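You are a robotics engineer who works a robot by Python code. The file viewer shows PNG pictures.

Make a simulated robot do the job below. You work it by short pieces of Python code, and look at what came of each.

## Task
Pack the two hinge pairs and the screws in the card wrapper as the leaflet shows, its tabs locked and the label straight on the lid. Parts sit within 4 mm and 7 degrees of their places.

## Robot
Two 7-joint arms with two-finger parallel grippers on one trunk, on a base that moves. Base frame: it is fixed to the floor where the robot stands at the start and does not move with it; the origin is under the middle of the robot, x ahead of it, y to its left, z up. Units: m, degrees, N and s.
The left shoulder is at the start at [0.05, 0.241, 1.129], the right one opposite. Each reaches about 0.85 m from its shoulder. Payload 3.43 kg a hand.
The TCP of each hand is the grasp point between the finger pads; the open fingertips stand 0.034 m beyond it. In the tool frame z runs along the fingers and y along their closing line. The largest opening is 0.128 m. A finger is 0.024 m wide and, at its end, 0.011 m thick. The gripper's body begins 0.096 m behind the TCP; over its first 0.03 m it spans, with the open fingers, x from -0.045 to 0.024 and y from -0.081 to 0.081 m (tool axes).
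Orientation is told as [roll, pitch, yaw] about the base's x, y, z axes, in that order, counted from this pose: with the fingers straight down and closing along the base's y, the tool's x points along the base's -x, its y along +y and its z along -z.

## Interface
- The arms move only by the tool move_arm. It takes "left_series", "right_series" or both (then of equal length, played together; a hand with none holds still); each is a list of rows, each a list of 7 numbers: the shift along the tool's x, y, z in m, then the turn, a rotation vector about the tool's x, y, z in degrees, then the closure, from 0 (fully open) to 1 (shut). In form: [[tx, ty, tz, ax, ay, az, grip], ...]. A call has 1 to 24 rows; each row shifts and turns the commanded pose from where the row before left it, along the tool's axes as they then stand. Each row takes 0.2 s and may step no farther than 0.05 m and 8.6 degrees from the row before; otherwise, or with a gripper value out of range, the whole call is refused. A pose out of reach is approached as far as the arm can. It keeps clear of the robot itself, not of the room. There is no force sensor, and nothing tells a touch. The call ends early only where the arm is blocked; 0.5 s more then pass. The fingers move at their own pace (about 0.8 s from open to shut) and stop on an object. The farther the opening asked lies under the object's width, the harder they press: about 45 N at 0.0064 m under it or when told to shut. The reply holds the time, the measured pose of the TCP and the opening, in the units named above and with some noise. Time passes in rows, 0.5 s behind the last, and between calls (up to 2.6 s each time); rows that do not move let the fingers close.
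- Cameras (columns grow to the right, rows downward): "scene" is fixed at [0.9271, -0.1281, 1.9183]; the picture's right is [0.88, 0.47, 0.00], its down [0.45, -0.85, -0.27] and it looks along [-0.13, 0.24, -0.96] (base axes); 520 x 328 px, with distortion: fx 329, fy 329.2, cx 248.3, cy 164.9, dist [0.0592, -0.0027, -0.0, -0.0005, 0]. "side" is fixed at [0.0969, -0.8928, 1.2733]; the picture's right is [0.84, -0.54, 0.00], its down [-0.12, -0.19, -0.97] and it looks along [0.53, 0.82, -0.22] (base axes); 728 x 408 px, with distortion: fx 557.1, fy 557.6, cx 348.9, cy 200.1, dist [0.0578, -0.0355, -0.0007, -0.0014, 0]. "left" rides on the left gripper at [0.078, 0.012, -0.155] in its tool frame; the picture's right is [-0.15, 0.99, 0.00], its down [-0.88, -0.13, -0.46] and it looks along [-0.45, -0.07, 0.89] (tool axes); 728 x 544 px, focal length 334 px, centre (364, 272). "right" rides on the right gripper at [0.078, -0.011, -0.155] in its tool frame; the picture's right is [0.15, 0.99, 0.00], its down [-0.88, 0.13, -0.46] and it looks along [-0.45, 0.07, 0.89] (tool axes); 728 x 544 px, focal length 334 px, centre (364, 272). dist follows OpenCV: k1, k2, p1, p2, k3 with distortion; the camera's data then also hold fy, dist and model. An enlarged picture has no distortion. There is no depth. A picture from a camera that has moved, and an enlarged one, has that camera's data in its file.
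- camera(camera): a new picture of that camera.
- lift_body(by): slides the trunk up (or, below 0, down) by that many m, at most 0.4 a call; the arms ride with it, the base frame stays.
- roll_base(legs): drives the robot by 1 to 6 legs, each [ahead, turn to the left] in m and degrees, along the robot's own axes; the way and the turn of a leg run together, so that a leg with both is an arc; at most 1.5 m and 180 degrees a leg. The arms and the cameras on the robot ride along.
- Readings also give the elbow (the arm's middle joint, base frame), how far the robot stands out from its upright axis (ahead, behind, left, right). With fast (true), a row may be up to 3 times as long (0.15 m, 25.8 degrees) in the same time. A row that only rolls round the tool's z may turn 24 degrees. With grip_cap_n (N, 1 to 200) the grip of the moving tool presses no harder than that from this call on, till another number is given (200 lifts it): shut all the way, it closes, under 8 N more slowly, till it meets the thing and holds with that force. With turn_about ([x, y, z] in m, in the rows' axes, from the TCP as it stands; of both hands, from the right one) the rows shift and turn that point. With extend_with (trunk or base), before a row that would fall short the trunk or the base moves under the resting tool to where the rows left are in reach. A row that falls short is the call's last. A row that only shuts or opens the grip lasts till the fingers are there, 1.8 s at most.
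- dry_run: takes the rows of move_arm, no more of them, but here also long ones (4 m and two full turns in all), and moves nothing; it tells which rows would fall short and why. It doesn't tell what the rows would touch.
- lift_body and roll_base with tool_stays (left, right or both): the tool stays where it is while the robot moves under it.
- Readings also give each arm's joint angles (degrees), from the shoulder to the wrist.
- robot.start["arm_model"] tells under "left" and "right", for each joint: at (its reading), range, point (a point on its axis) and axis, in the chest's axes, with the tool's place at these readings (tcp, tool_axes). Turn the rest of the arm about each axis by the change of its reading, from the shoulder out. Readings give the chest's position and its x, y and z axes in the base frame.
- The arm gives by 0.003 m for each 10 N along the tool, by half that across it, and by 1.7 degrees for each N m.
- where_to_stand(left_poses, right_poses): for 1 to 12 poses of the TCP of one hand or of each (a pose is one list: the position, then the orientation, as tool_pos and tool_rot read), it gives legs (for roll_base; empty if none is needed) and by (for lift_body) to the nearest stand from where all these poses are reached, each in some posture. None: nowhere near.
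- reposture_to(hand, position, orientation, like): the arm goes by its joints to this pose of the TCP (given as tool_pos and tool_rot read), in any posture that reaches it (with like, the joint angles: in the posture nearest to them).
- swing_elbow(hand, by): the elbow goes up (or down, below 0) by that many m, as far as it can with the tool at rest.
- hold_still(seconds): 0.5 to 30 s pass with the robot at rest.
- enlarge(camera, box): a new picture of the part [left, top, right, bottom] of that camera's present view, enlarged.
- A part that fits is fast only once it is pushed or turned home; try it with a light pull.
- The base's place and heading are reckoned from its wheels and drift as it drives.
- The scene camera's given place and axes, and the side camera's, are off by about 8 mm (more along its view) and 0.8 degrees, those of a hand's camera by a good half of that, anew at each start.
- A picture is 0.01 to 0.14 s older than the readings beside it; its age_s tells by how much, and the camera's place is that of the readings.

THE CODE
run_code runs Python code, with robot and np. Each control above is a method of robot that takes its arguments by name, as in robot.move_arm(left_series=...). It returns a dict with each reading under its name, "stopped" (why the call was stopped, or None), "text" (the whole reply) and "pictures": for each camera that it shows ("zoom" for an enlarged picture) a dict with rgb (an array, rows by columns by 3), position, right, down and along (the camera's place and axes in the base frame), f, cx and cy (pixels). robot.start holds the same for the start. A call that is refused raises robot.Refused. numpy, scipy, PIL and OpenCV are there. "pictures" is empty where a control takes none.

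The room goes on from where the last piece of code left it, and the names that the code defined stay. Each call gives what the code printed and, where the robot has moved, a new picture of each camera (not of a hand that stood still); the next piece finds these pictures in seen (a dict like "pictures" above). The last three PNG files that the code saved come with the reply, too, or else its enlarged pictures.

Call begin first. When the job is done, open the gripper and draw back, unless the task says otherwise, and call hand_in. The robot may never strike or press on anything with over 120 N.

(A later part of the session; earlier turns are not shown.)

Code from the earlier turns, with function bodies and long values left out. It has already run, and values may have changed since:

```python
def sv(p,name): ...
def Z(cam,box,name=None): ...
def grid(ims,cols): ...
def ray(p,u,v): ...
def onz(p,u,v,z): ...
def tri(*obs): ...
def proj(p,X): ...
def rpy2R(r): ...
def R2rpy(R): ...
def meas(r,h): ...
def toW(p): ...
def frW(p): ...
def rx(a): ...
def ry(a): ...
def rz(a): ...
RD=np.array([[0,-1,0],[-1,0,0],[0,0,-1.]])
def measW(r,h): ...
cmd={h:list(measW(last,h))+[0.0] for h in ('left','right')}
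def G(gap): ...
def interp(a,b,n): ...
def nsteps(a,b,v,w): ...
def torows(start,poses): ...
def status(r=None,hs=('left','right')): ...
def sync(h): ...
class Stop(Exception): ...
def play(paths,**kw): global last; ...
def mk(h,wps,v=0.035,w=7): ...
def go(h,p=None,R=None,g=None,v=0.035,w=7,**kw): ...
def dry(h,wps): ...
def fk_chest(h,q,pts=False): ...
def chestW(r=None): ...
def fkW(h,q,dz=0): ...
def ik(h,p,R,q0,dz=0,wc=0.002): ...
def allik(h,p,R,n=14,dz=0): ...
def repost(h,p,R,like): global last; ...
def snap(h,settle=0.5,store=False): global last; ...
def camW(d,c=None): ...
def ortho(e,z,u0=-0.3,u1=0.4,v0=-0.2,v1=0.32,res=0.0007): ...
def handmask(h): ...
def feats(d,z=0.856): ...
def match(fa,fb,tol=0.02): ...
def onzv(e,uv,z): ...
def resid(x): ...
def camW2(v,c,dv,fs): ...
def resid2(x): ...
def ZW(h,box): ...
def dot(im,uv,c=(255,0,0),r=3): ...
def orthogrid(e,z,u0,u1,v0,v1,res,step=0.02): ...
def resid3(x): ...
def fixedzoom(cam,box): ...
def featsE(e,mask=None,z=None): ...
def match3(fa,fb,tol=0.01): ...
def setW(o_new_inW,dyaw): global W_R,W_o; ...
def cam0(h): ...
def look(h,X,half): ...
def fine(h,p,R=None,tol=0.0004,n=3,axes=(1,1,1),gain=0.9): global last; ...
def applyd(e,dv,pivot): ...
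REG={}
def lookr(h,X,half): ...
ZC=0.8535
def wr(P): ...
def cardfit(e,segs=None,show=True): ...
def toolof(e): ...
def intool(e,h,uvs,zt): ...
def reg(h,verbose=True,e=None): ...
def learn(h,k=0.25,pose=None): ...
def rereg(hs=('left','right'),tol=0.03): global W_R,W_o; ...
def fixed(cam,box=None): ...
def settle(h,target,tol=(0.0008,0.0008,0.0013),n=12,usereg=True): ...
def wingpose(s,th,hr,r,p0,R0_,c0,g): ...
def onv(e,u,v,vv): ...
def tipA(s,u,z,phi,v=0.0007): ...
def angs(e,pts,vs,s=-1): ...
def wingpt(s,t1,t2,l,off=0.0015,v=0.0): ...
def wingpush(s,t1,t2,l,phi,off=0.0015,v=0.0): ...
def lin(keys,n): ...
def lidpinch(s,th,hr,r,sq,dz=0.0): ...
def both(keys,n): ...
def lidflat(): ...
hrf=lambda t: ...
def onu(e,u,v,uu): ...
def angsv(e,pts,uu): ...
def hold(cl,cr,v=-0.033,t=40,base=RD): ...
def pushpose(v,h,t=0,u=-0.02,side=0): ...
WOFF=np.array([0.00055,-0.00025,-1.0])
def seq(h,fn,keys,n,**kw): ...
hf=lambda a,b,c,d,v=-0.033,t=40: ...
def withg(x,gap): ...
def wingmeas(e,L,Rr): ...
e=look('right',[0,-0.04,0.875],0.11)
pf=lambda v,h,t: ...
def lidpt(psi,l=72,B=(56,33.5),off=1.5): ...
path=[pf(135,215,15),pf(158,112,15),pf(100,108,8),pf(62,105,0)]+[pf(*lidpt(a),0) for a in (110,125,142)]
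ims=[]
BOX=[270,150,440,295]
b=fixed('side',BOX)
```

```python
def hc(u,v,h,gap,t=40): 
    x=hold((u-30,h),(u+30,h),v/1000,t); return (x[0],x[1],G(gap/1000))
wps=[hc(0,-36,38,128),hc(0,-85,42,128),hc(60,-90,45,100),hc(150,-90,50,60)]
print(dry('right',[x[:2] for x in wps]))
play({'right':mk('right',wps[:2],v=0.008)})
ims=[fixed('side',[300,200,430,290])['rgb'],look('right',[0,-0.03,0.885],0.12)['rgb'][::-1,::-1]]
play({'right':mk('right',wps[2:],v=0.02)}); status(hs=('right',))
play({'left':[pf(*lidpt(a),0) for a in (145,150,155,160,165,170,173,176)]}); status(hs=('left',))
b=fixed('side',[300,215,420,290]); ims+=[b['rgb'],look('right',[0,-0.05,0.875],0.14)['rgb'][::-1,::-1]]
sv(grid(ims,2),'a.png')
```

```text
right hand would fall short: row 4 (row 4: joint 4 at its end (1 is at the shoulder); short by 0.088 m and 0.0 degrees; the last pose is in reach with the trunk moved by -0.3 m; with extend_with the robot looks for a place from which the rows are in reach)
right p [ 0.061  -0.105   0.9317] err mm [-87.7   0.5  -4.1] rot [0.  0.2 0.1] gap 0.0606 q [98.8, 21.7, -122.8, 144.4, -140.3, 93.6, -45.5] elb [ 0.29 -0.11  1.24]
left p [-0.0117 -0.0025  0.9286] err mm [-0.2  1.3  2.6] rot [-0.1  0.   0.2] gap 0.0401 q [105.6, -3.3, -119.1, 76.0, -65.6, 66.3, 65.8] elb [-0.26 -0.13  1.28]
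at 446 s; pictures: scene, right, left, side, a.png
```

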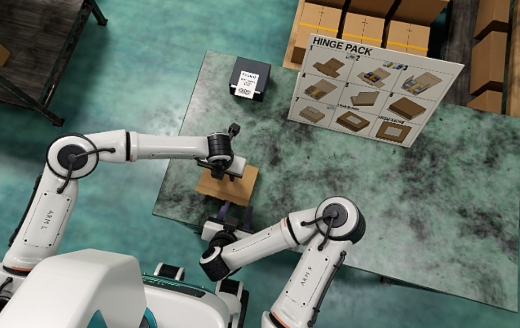

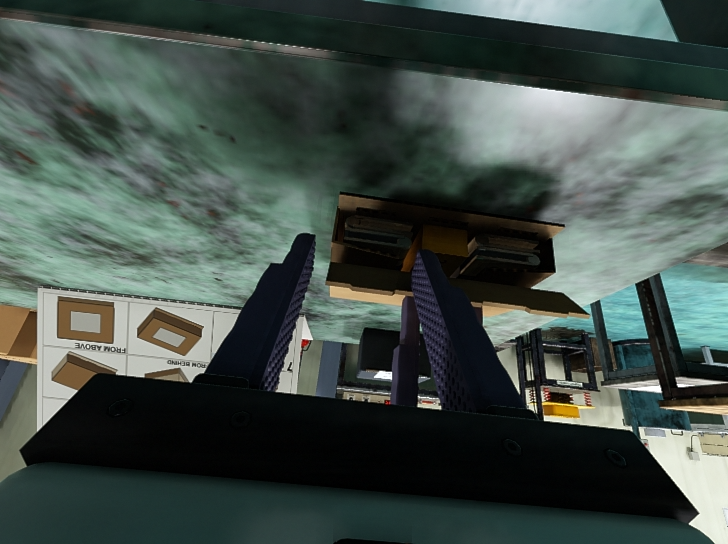

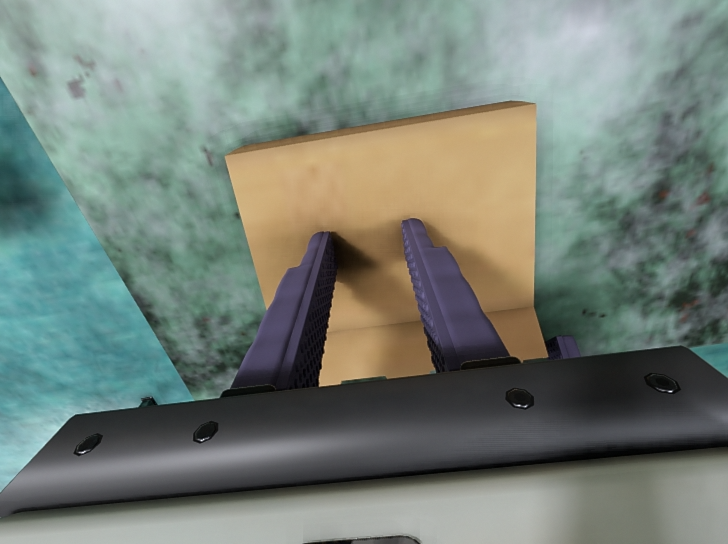

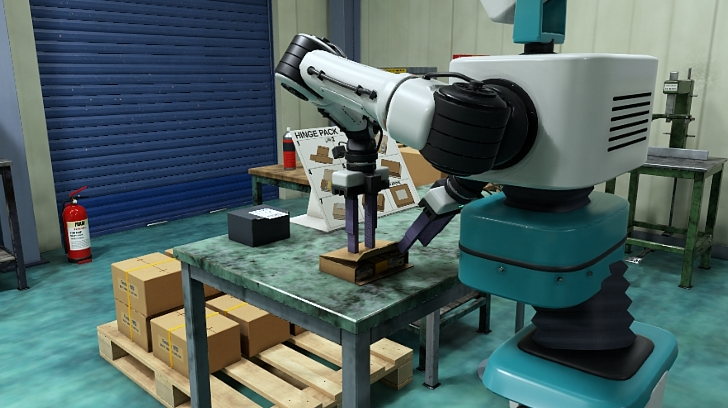

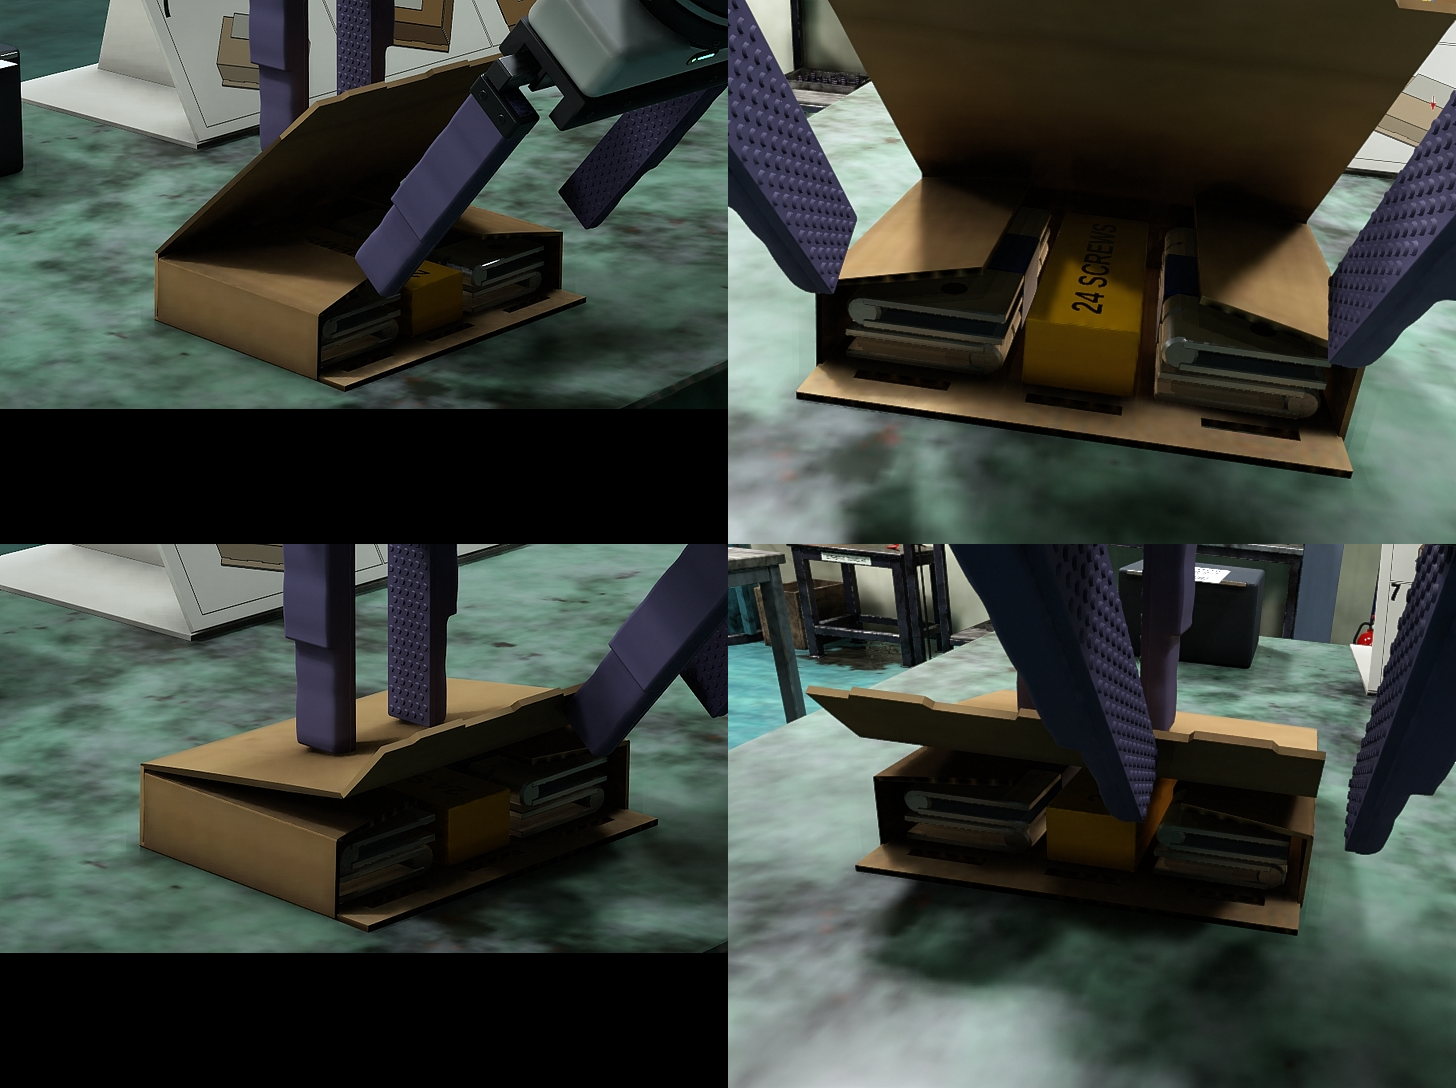

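```python
play({'left':[pf(*lidpt(a),0) for a in (172,167,162,157,152)]})
_play=play
def play(paths,maxerr=0.015,**kw):
    r=_play(paths,**kw)
    for h in paths:
        er=np.linalg.norm(measW(r,h)[0]-cmd[h][0])
        if er>maxerr or 'short' in r['text']:
            print('FELL SHORT',h,er); print(r['text']); sync(h); raise Stop()
    return r
sync('right'); status()
def hc(u,v,h,gap,t=40,yaw=0):
    R=rz(WOFF[2]+yaw)@rx(t)@RD
    return (wr([u/1000,v/1000,0.852+h/1000])[0]-R@np.array([0.012,0,0.034]),R,G(gap/1000))
for wps in ([hc(50,-110,45,60,30),hc(40,-125,45,60,25)],[hc(60,-105,45,60,30,10),hc(130,-110,50,60,25,20)]):
    print(dry('right',[x[:2] for x in wps]))
sv(fixed('side',[300,200,430,290]),'a.png')
```

```text
left p [-0.0112  0.0057  0.9552] err mm [0.1 0.6 0.6] rot [-0.1  0.   0.1] gap 0.0401 q [107.4, -3.1, -117.2, 74.4, -64.0, 69.3, 64.0] elb [-0.26 -0.13  1.29]
right p [ 0.0604 -0.1025  0.9321] err mm [0. 0. 0.] rot [0. 0. 0.] gap 0.0606 q [98.7, 21.6, -122.7, 144.3, -140.2, 93.6, -45.5] elb [ 0.28 -0.1   1.24]
every row is in reach
right hand would fall short: row 1, 2 (row 1: joint 4 at its end (1 is at the shoulder); short by 0.009 m and 11.0 degrees; the last pose is in reach with the trunk moved by -0.2 m; with extend_with the robot looks for a place from which the rows are in reach)
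at 449 s; pictures: scene, left, side, a.png
```

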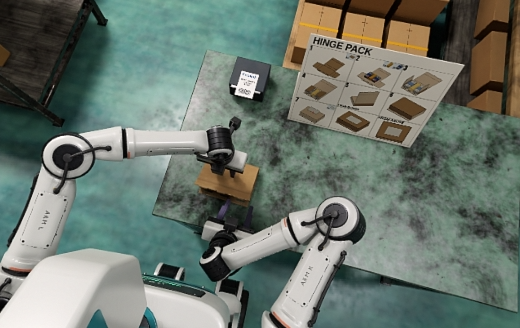

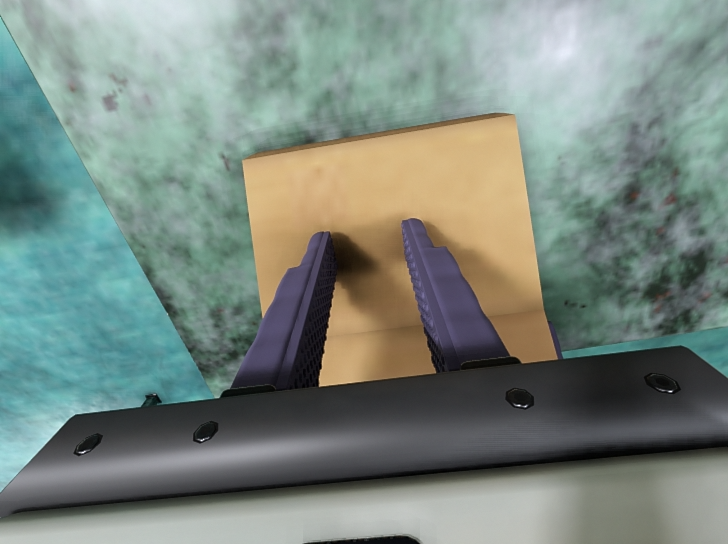

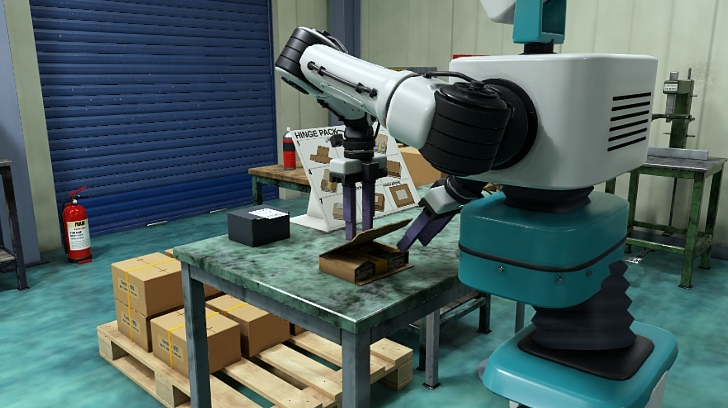

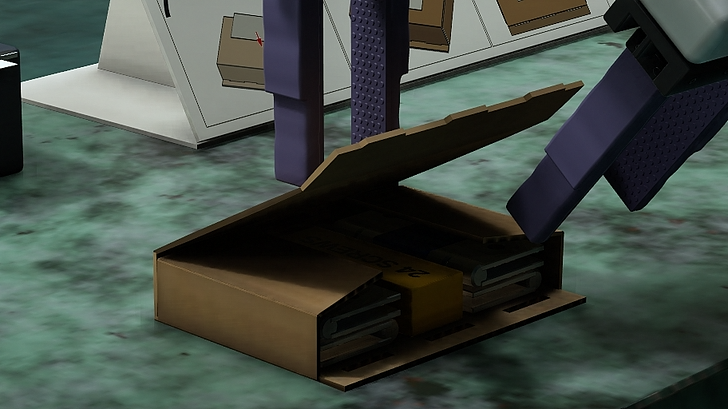

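```python
play({'right':mk('right',[hc(45,-110,45,60,30),hc(10,-130,45,60,25)],v=0.012,w=4)}); status(hs=('right',)); learn('right',0.7)
play({'left':[pf(*lidpt(a),0) for a in (157,162,167,171,174,177)]}); status(hs=('left',))
wps=[hc(0,-130,85,60,28),hc(0,-85,75,60,30),hc(0,-83,35,60,30),hc(0,-85,15,60,35),hc(0,-75,5,60,35)]
print(dry('right',[x[:2] for x in wps]))
b=fixed('side',[300,215,420,290]); e=look('right',[0,-0.05,0.875],0.13)
sv(grid([b['rgb'],e['rgb'][::-1,::-1]],2),'a.png')
```

```text
right p [ 0.0073 -0.1333  0.9339] err mm [-0.9  0.6  1. ] rot [ 0.1 -0.4 -0.4] gap 0.0606 q [98.0, 15.7, -110.9, 135.4, -118.4, 86.8, -51.6] elb [ 0.25 -0.1   1.24]
left p [-0.0121 -0.0018  0.9239] err mm [-0.6  2.1 -0.9] rot [-0.1  0.   0.1] gap 0.0401 q [104.7, -3.5, -119.5, 76.2, -66.5, 65.5, 66.2] elb [-0.26 -0.13  1.28]
every row is in reach
at 452 s; pictures: scene, right, left, side, a.png
```

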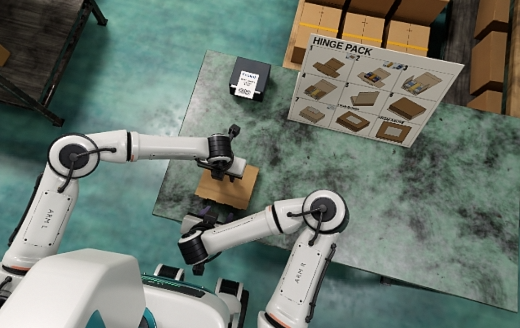

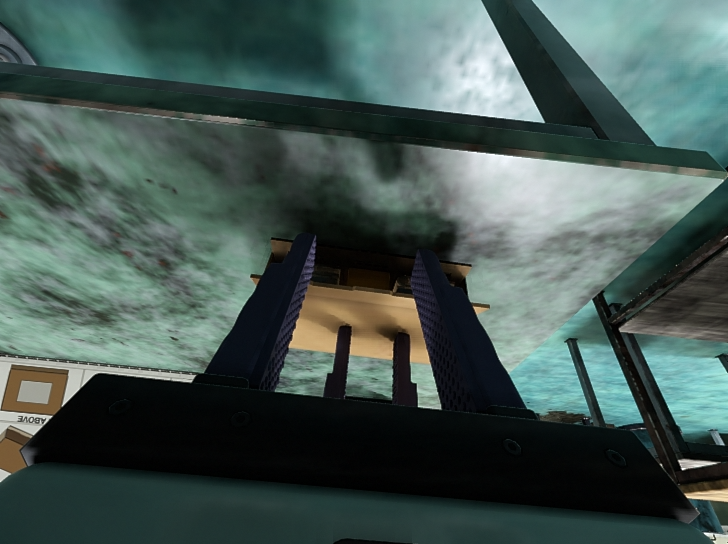

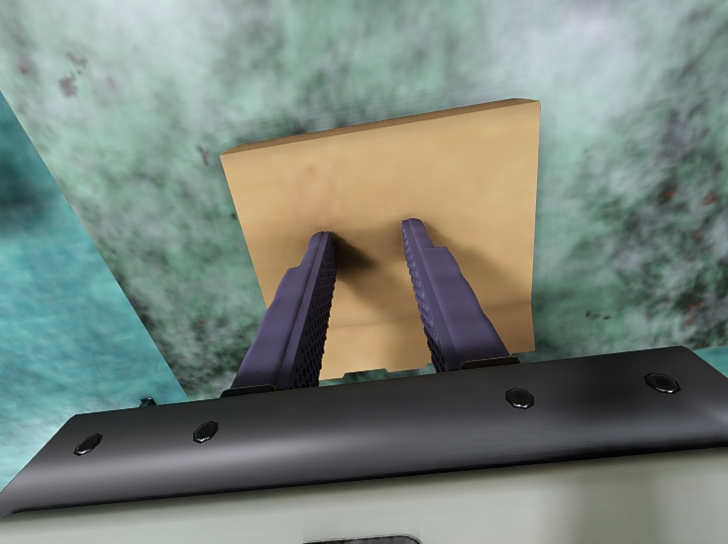

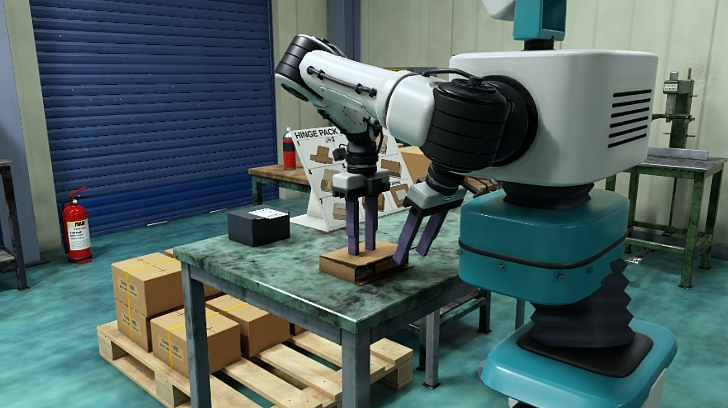

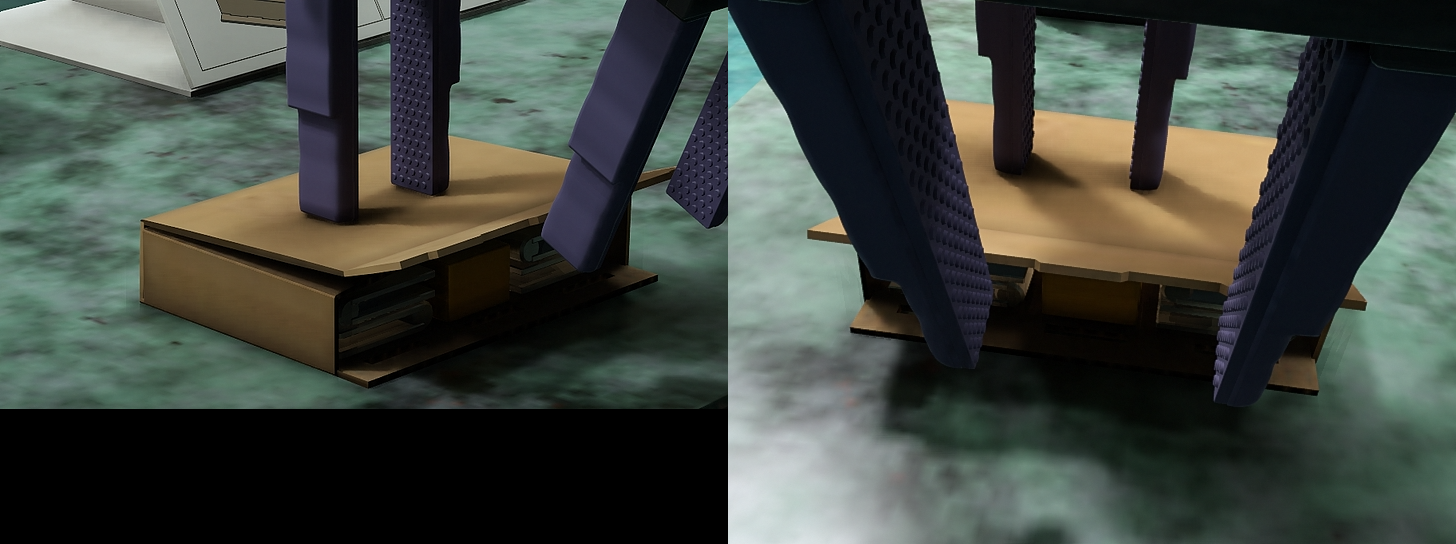

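```python
angsv(b,[(141,222),(343,272),(402,259)],-0.0835)
def fc(v,h,t=25,gap=60,u=0):
    R=rz(WOFF[2])@rx(t)@RD
    return (wr([u/1000,v/1000,0.852+h/1000])[0]-R@np.array([-0.012,0,0.034]),R,G(gap/1000))
play({'right':mk('right',[fc(-108,85),fc(-81,80)],v=0.015)}); learn('right',0.4); status(hs=('right',))
ims=[]; SB=[305,228,405,290]
seq('right',fc,[(-81,80),(-81,54),(-83,38),(-80.4,24.3)],[3,4,3]); ims.append(fixed('side',SB)['rgb']); status(hs=('right',))
seq('right',fc,[(-80.4,24.3),(-76,17)],[3]); b=fixed('side',SB); ims.append(b['rgb']); status()
e=look('right',[0,-0.06,0.865],0.11); ims.append(e['rgb'][::-1,::-1])
sv(grid(ims,2),'a.png')
```

```text
[[-0.0835  0.0561  0.8855]
 [-0.0835 -0.057   0.8925]
 [-0.0835 -0.0873  0.905 ]] [176.4883 157.61  ] [0.1134 0.0328]
right p [-0.0025 -0.1057  0.9553] err mm [-0.7  0.5 -1.5] rot [-0.1  0.1  0. ] gap 0.0606 q [100.6, 18.1, -107.2, 131.5, -113.8, 85.0, -59.1] elb [ 0.26 -0.1   1.26]
right p [-0.002  -0.1059  0.9031] err mm [-0.7 -0.1  1.1] rot [ 0.2 -0.   0.1] gap 0.0606 q [94.3, 16.1, -114.1, 129.1, -123.8, 82.8, -56.1] elb [ 0.25 -0.1   1.23]
left p [-0.0122 -0.0022  0.924 ] err mm [-0.7  1.7 -0.8] rot [-0.1  0.   0.1] gap 0.0401 q [104.7, -3.5, -119.5, 76.2, -66.5, 65.5, 66.2] elb [-0.26 -0.13  1.28]
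right p [-0.0015 -0.1024  0.8958] err mm [-0.3 -0.9  1.1] rot [0.1 0.1 0.3] gap 0.0606 q [93.6, 16.3, -115.0, 128.1, -124.8, 81.9, -56.7] elb [ 0.25 -0.1   1.22]
at 456 s; pictures: scene, right, side, a.png
```

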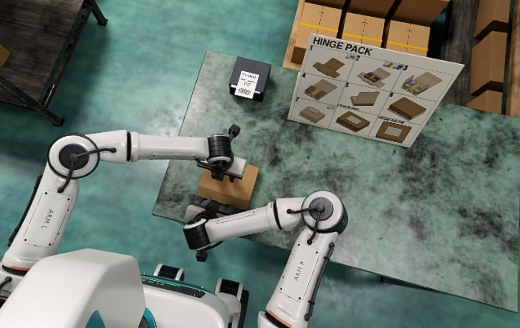

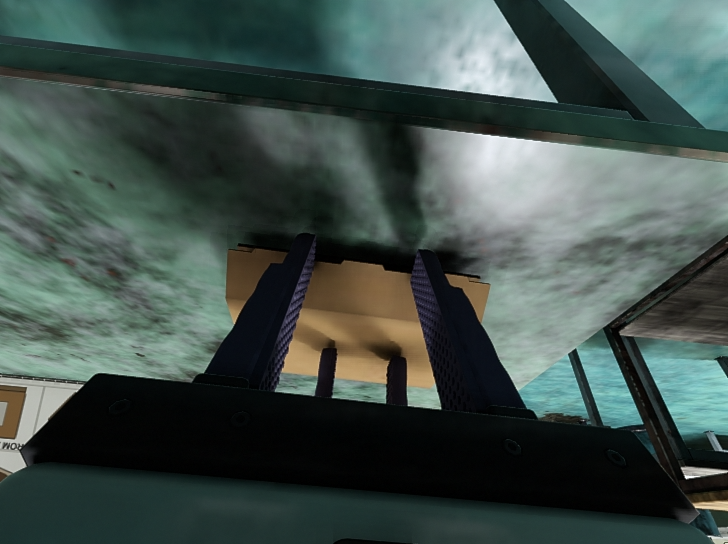

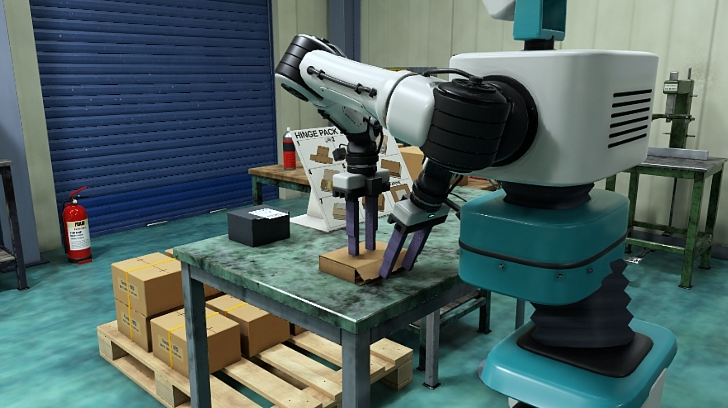

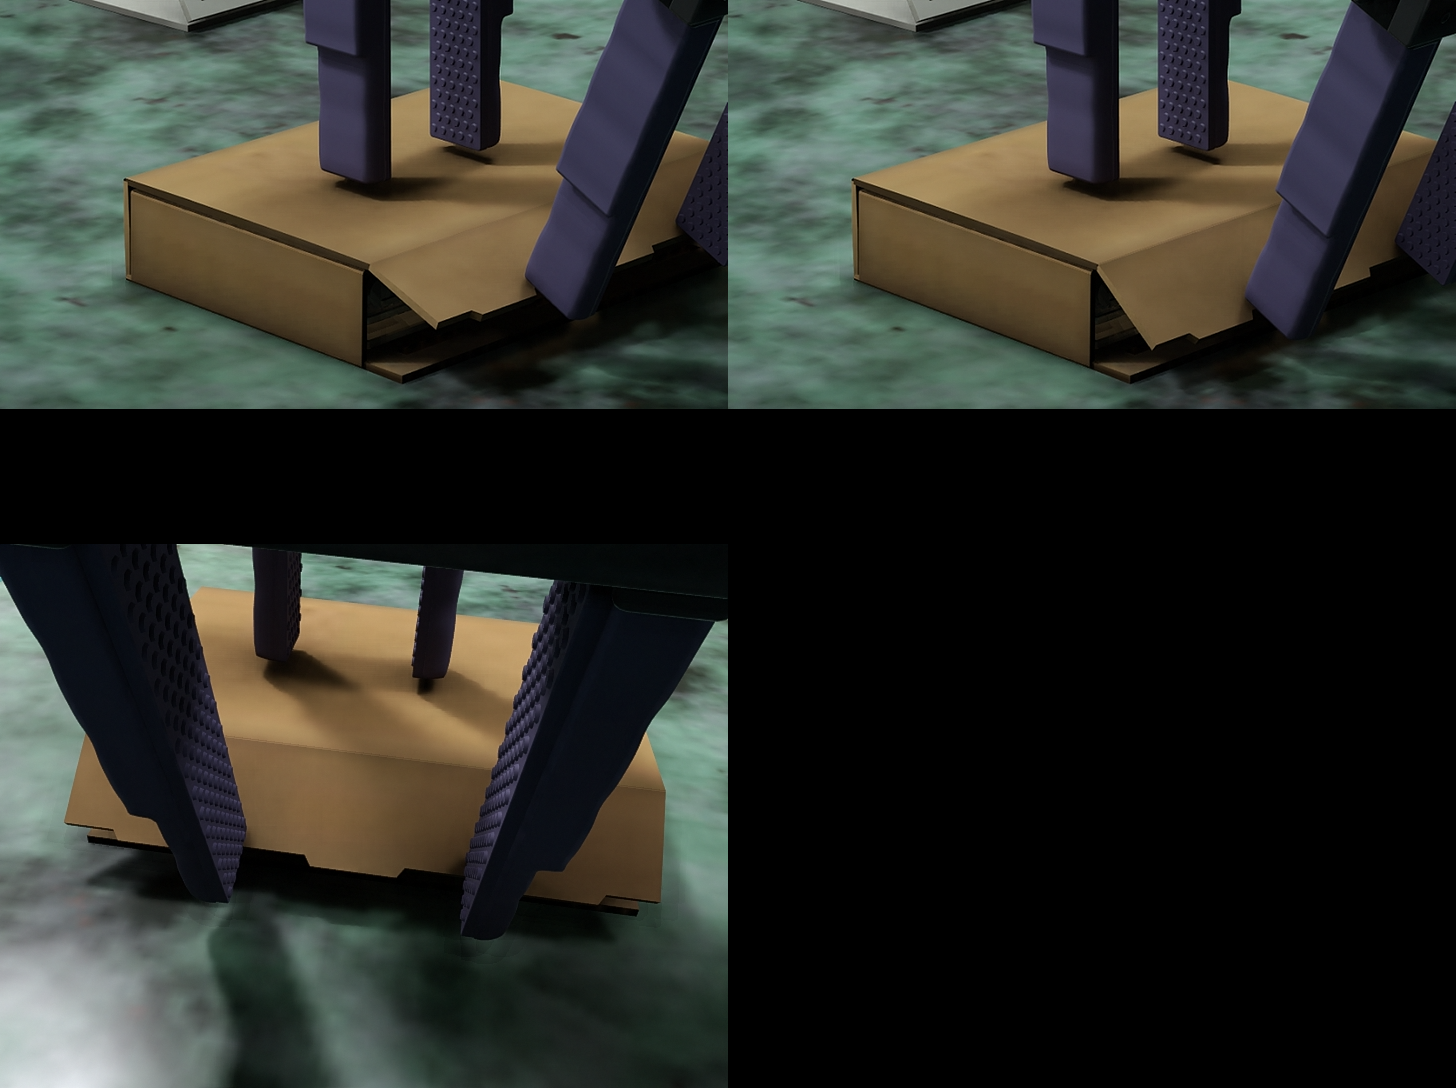

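```python
angsv(b,[(126,277),(124,181),(369,264),(424,345)],-0.0835)
ims=[]; SB2=[340,255,392,288]; prev=(-76,17)
for k in [(-73,15),(-70,14),(-67,14)]:
    seq('right',fc,[prev,k],[2]); prev=k; status(hs=('right',))
    b=fixed('side',SB); ims+=[b['rgb'],fixed('side',SB2)['rgb']]
sv(grid(ims,2),'a.png')
```

```text
[[-0.0835  0.0579  0.8524]
 [-0.0835  0.0579  0.8859]
 [-0.0835 -0.0558  0.8855]
 [-0.0835 -0.0792  0.8653]] [ 89.9967 180.1695 220.7305] [0.0335 0.1137 0.031 ]
right p [-0.0014 -0.1017  0.8927] err mm [-0.3 -3.2 -0. ] rot [0.1 0.1 0.2] gap 0.0602 q [93.3, 16.4, -115.2, 127.5, -125.1, 81.5, -57.0] elb [ 0.26 -0.09  1.21]
right p [-0.0002 -0.0975  0.8918] err mm [ 0.9 -2.1  0.1] rot [0.  0.2 0.3] gap 0.0602 q [93.3, 16.5, -115.3, 126.9, -125.1, 81.1, -57.6] elb [ 0.26 -0.09  1.22]
right p [-0.0015 -0.0968  0.8903] err mm [-0.4 -4.3 -1.4] rot [-0.2  0.   0.1] gap 0.0606 q [93.4, 16.8, -115.3, 126.6, -124.9, 80.7, -58.1] elb [ 0.26 -0.09  1.22]
at 458 s; pictures: scene, right, side, a.png
```

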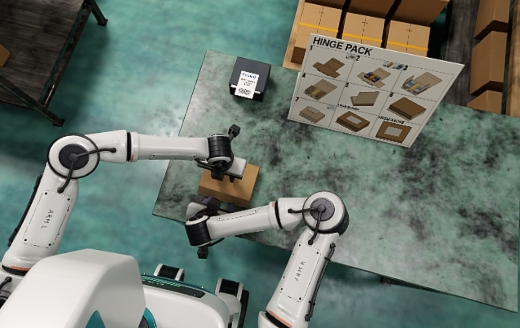

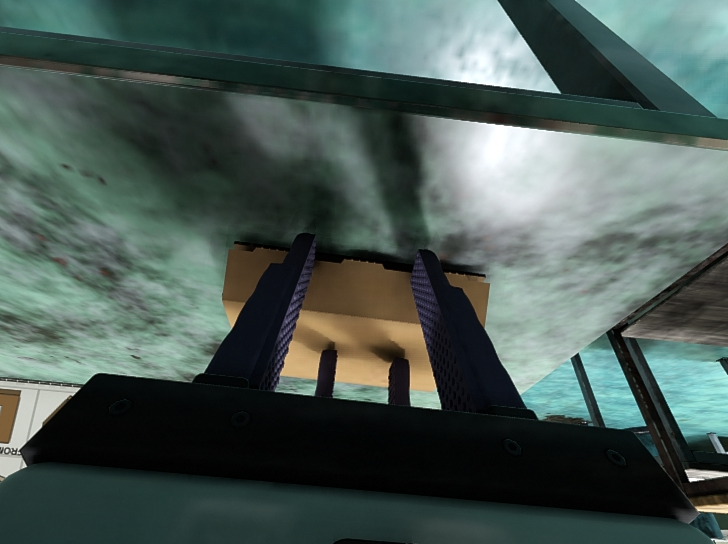

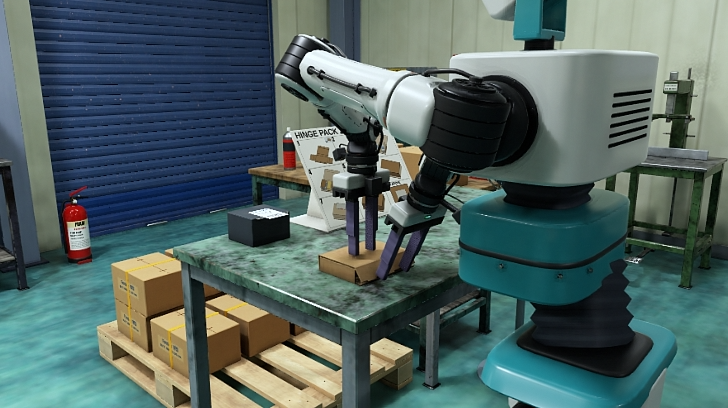

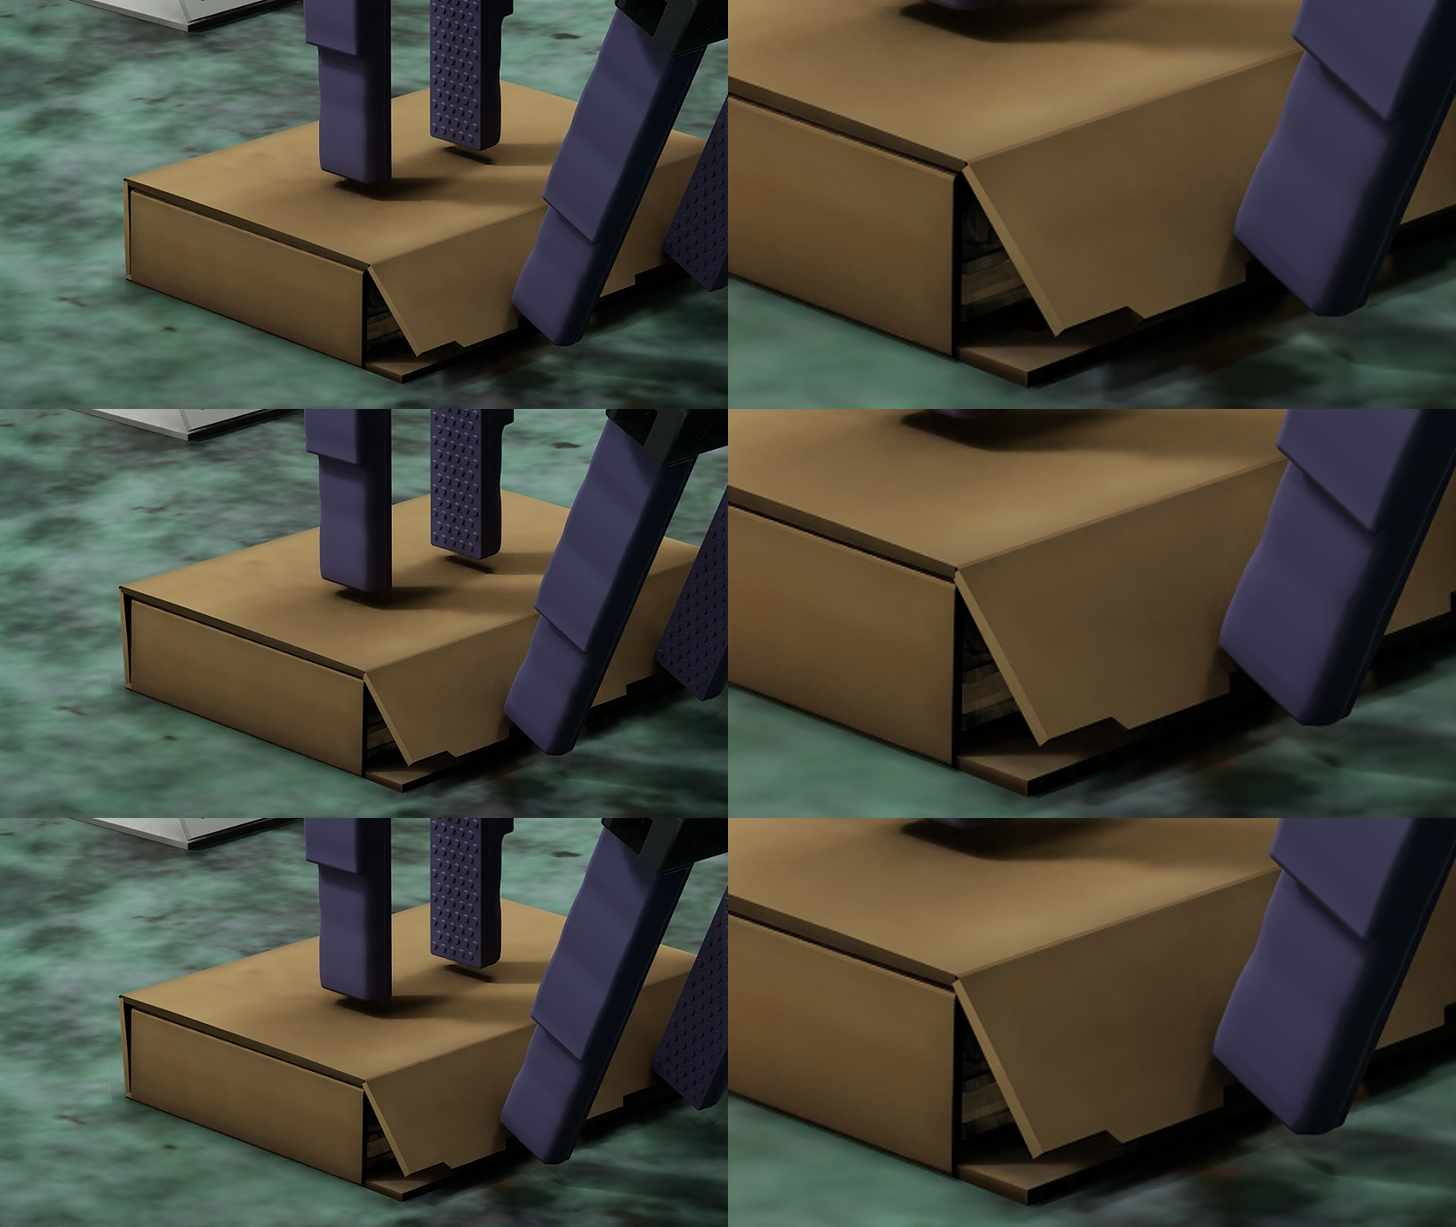

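```python
angsv(b,[(126,277),(120,179),(364,264),(411,353)],-0.0835)
ims=[]
for k in [(-64.5,14.5),(-62,15),(-59.5,15)]:
    seq('right',fc,[prev,k],[2]); prev=k; status(hs=('right',))
    b=fixed('side',SB); ims+=[b['rgb'],fixed('side',SB2)['rgb']]
sv(grid(ims,2),'a.png')
```

```text
[[-0.0835  0.0579  0.8524]
 [-0.0835  0.0599  0.8861]
 [-0.0835 -0.0536  0.885 ]
 [-0.0835 -0.0737  0.8612]] [ 86.6345 180.5628 229.7439] [0.0338 0.1135 0.0311]
right p [-0.0011 -0.0922  0.8912] err mm [-0.1 -2.2 -1. ] rot [-0.3  0.   0.1] gap 0.0606 q [93.5, 17.0, -115.2, 126.0, -124.6, 80.2, -58.9] elb [ 0.26 -0.1   1.22]
right p [-0.0003 -0.091   0.8911] err mm [ 0.7 -3.5 -1.6] rot [-0.3  0.   0.1] gap 0.0606 q [93.6, 17.0, -115.1, 125.8, -124.4, 80.1, -59.2] elb [ 0.26 -0.09  1.22]
right p [-0.0014 -0.0889  0.8912] err mm [-0.5 -3.9 -1.5] rot [-0.3  0.   0.2] gap 0.0606 q [93.6, 17.3, -115.2, 125.5, -124.4, 79.7, -59.8] elb [ 0.26 -0.1   1.22]
at 461 s; pictures: scene, right, side, a.png
```

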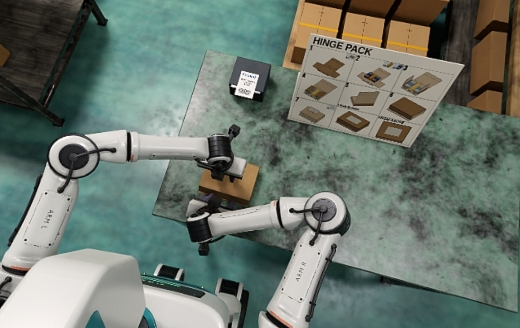

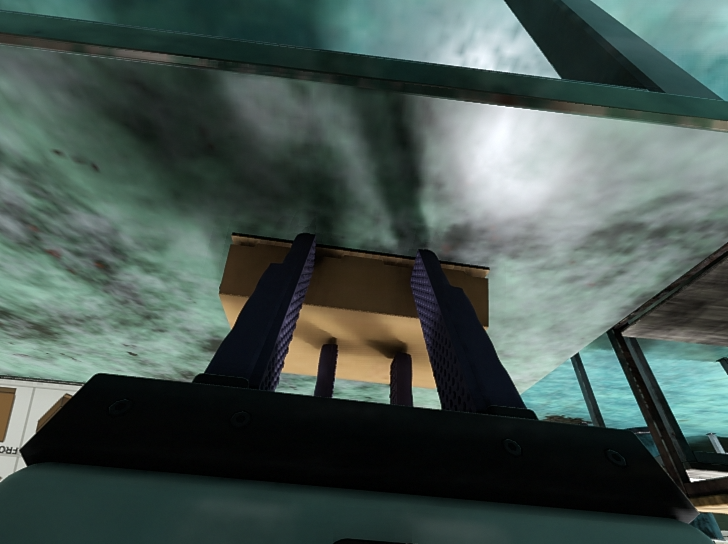

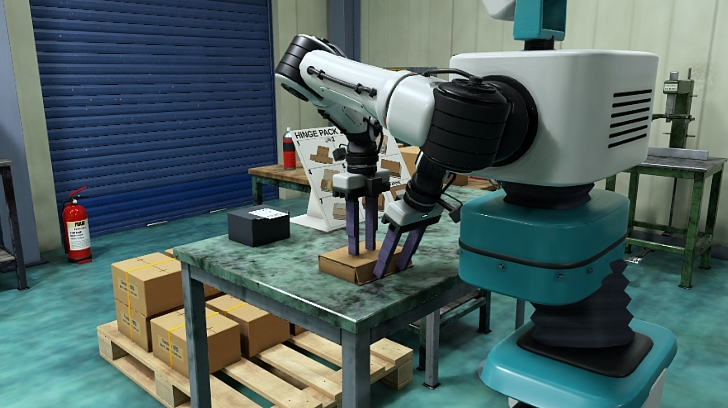

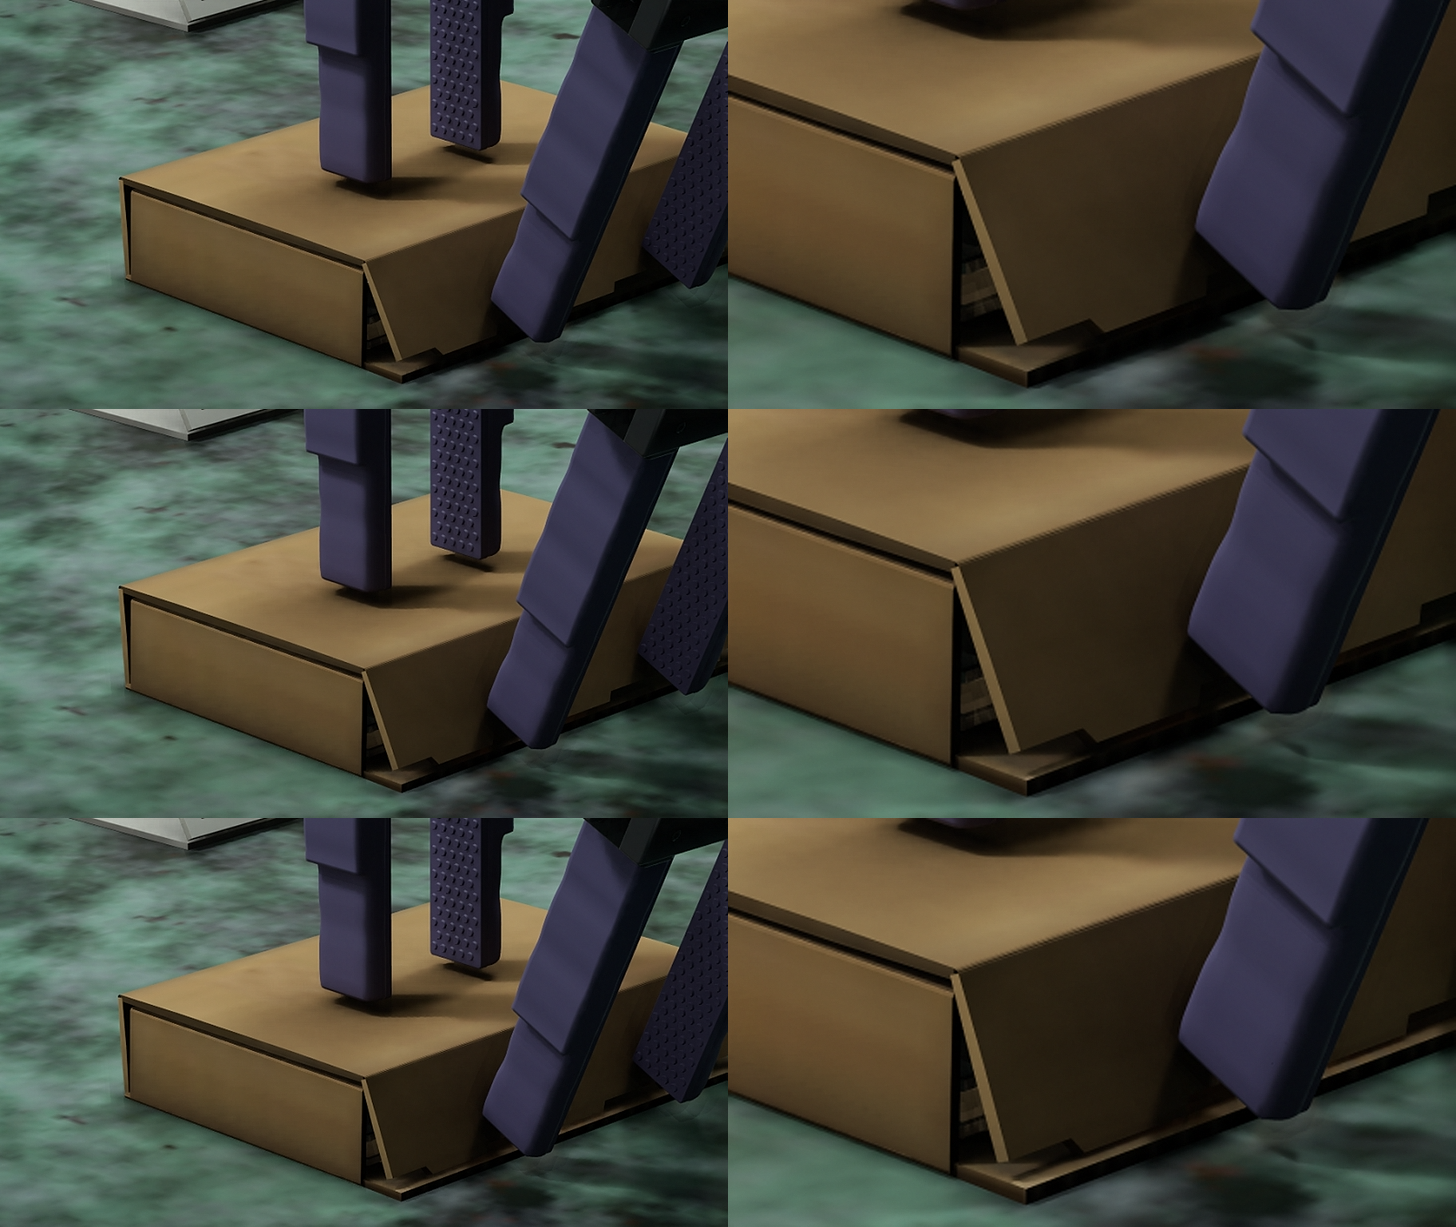

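```python
angsv(b,[(126,277),(120,179),(364,262),(391,357)],-0.0835)
ims=[]
for k in [(-57.5,15.5),(-55.5,16)]:
    seq('right',fc,[prev,k],[2]); prev=k; status(hs=('right',))
    b=fixed('side',SB2); e=look('right',[0,-0.06,0.858],0.1); ims+=[b['rgb'],e['rgb'][::-1,::-1]]
sv(grid(ims,2),'a.png')
```

```text
[[-0.0835  0.0579  0.8524]
 [-0.0835  0.0599  0.8861]
 [-0.0835 -0.0536  0.8856]
 [-0.0835 -0.0651  0.8576]] [ 86.6345 180.2328 247.6702] [0.0338 0.1135 0.0303]
right p [-0.0007 -0.0866  0.8929] err mm [ 0.2 -3.6 -0.3] rot [-0.2  0.   0.2] gap 0.0606 q [93.8, 17.5, -115.1, 125.4, -124.3, 79.6, -60.1] elb [ 0.26 -0.1   1.22]
right p [-0.0005 -0.0827  0.8941] err mm [ 0.3 -1.7  0.4] rot [-0.2  0.   0.2] gap 0.0606 q [93.9, 17.6, -115.0, 125.1, -124.1, 79.4, -60.5] elb [ 0.26 -0.09  1.22]
at 462 s; pictures: scene, right, side, a.png
```

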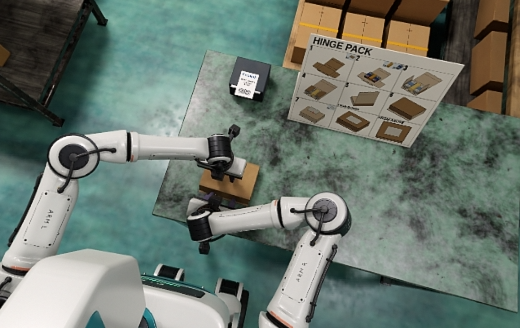

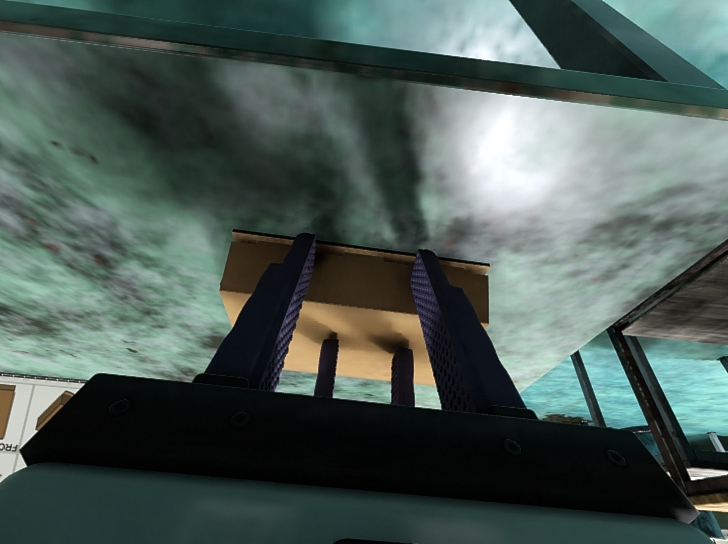

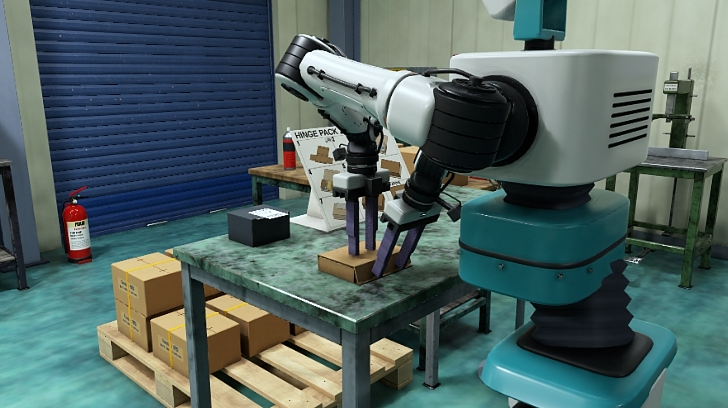

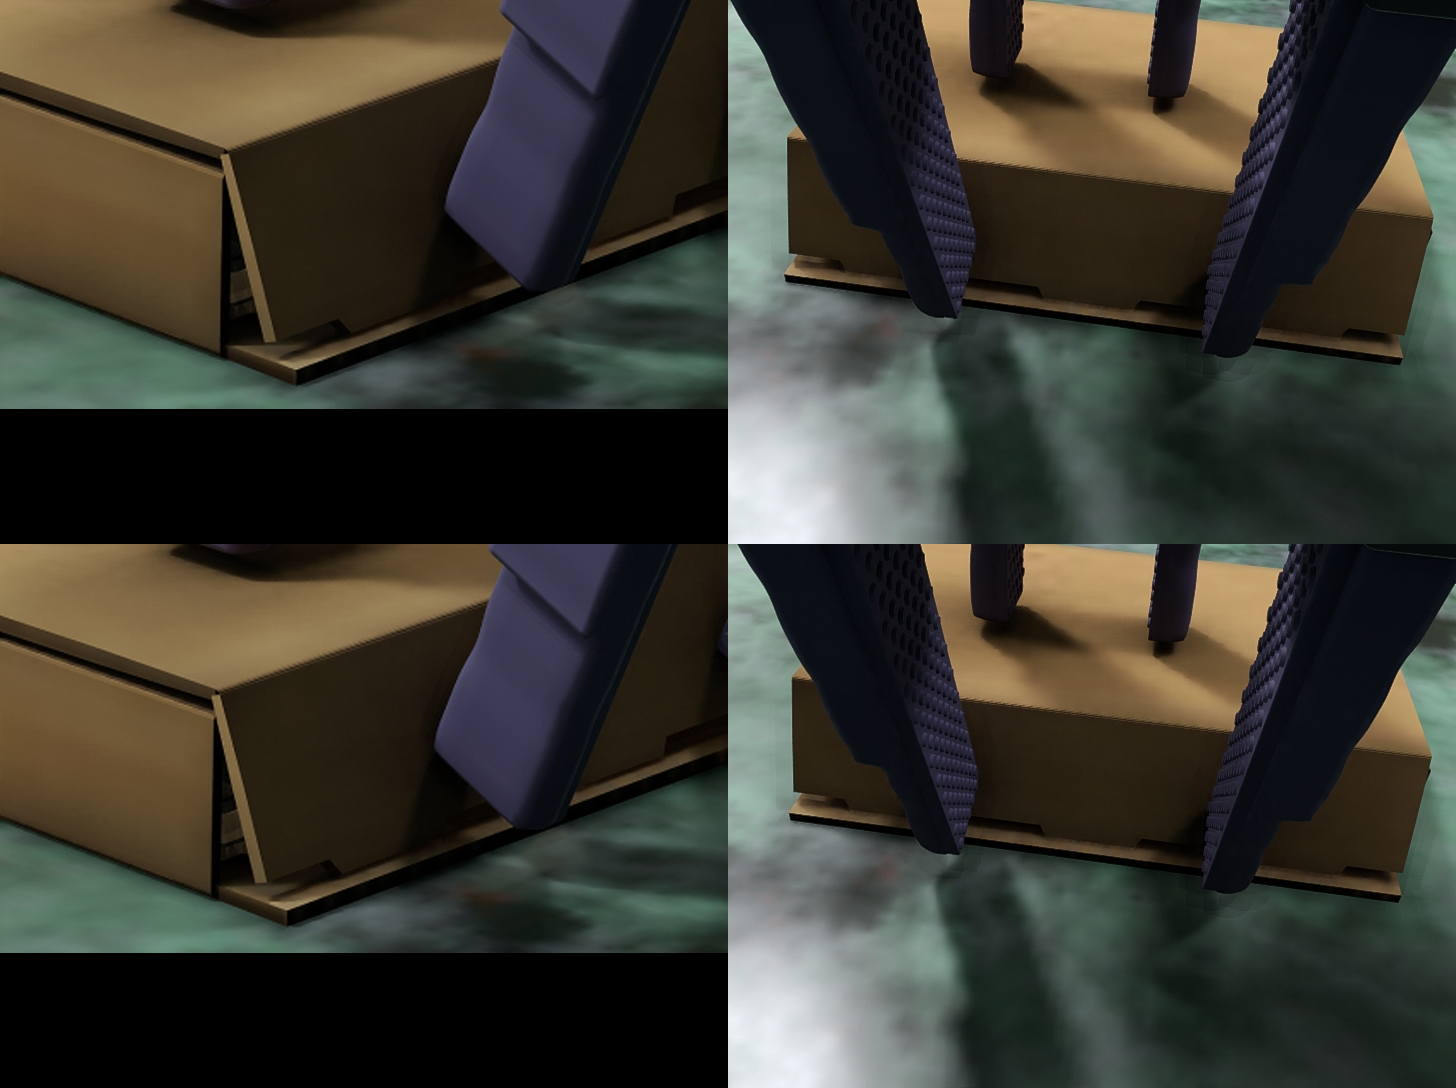

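```python
def lipcorners(b,uv1,e,uv2,uv3):
    print('side',onz(b,uv1[0]+.5,uv1[1]+.5,ZC))
    P=[onz(e,727-x_+.5,543-y_+.5,ZC) for x_,y_ in(uv2,uv3)]; print('hand',P)
reg('right'); e2=applyd(e,*REG['right'])
lipcorners(b,(288,366),e2,(790-728,813-544),(1401-728,896-544))
print('model',wr([[-0.0835,-0.0717,ZC],[0.0835,-0.0717,ZC]]))
wps=[pf(-16,50,0),pf(74,50,0),pf(74,14,0)]
print(dry('left',[x[:2] for x in wps]))
play({'left':mk('left',wps,v=0.015)}); status(); learn('left',0.4,reg('left'))
b=fixed('side',[295,228,405,290]); el=lookr('left',[0,0.06,0.87],0.11); sv(grid([b['rgb'],el['rgb']],2),'a.png')
```

```text
right reg n 1758 true-read [-0.4  0.3  0.8] true [-0.0016 -0.0841  0.8939] true-cmd [-0.7 -3.1  0.2] [-0.19  0.08  0.23] pic-last [-0.7 -1.8 -1. ]
side [-0.0844 -0.0681  0.8535]
hand [array([-0.0834, -0.068 ,  0.8535]), array([ 0.0829, -0.0706,  0.8535])]
model [[-0.0842 -0.0705  0.8535]
 [ 0.0828 -0.0734  0.8535]]
every row is in reach
left p [-0.0107  0.0846  0.8997] err mm [-0.7 -1.4 -0.3] rot [-0.1  0.   0.1] gap 0.0401 q [92.6, -13.2, -118.7, 40.9, -65.3, 73.5, 45.4] elb [-0.21 -0.13  1.21]
right p [-0.0006 -0.0826  0.8942] err mm [ 0.2 -1.6  0.5] rot [-0.2  0.1  0.2] gap 0.0606 q [93.9, 17.6, -115.0, 125.1, -124.2, 79.4, -60.5] elb [ 0.26 -0.09  1.22]
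left reg n 657 true-read [ 1.3  0.  -0.3] true [-0.0102  0.0856  0.8991] true-cmd [-0.2 -0.4 -0.9] [-0.05 -0.    0.09] pic-last [-0.9  1.  -0.2]
at 464 s; pictures: scene, left, side, a.png
```

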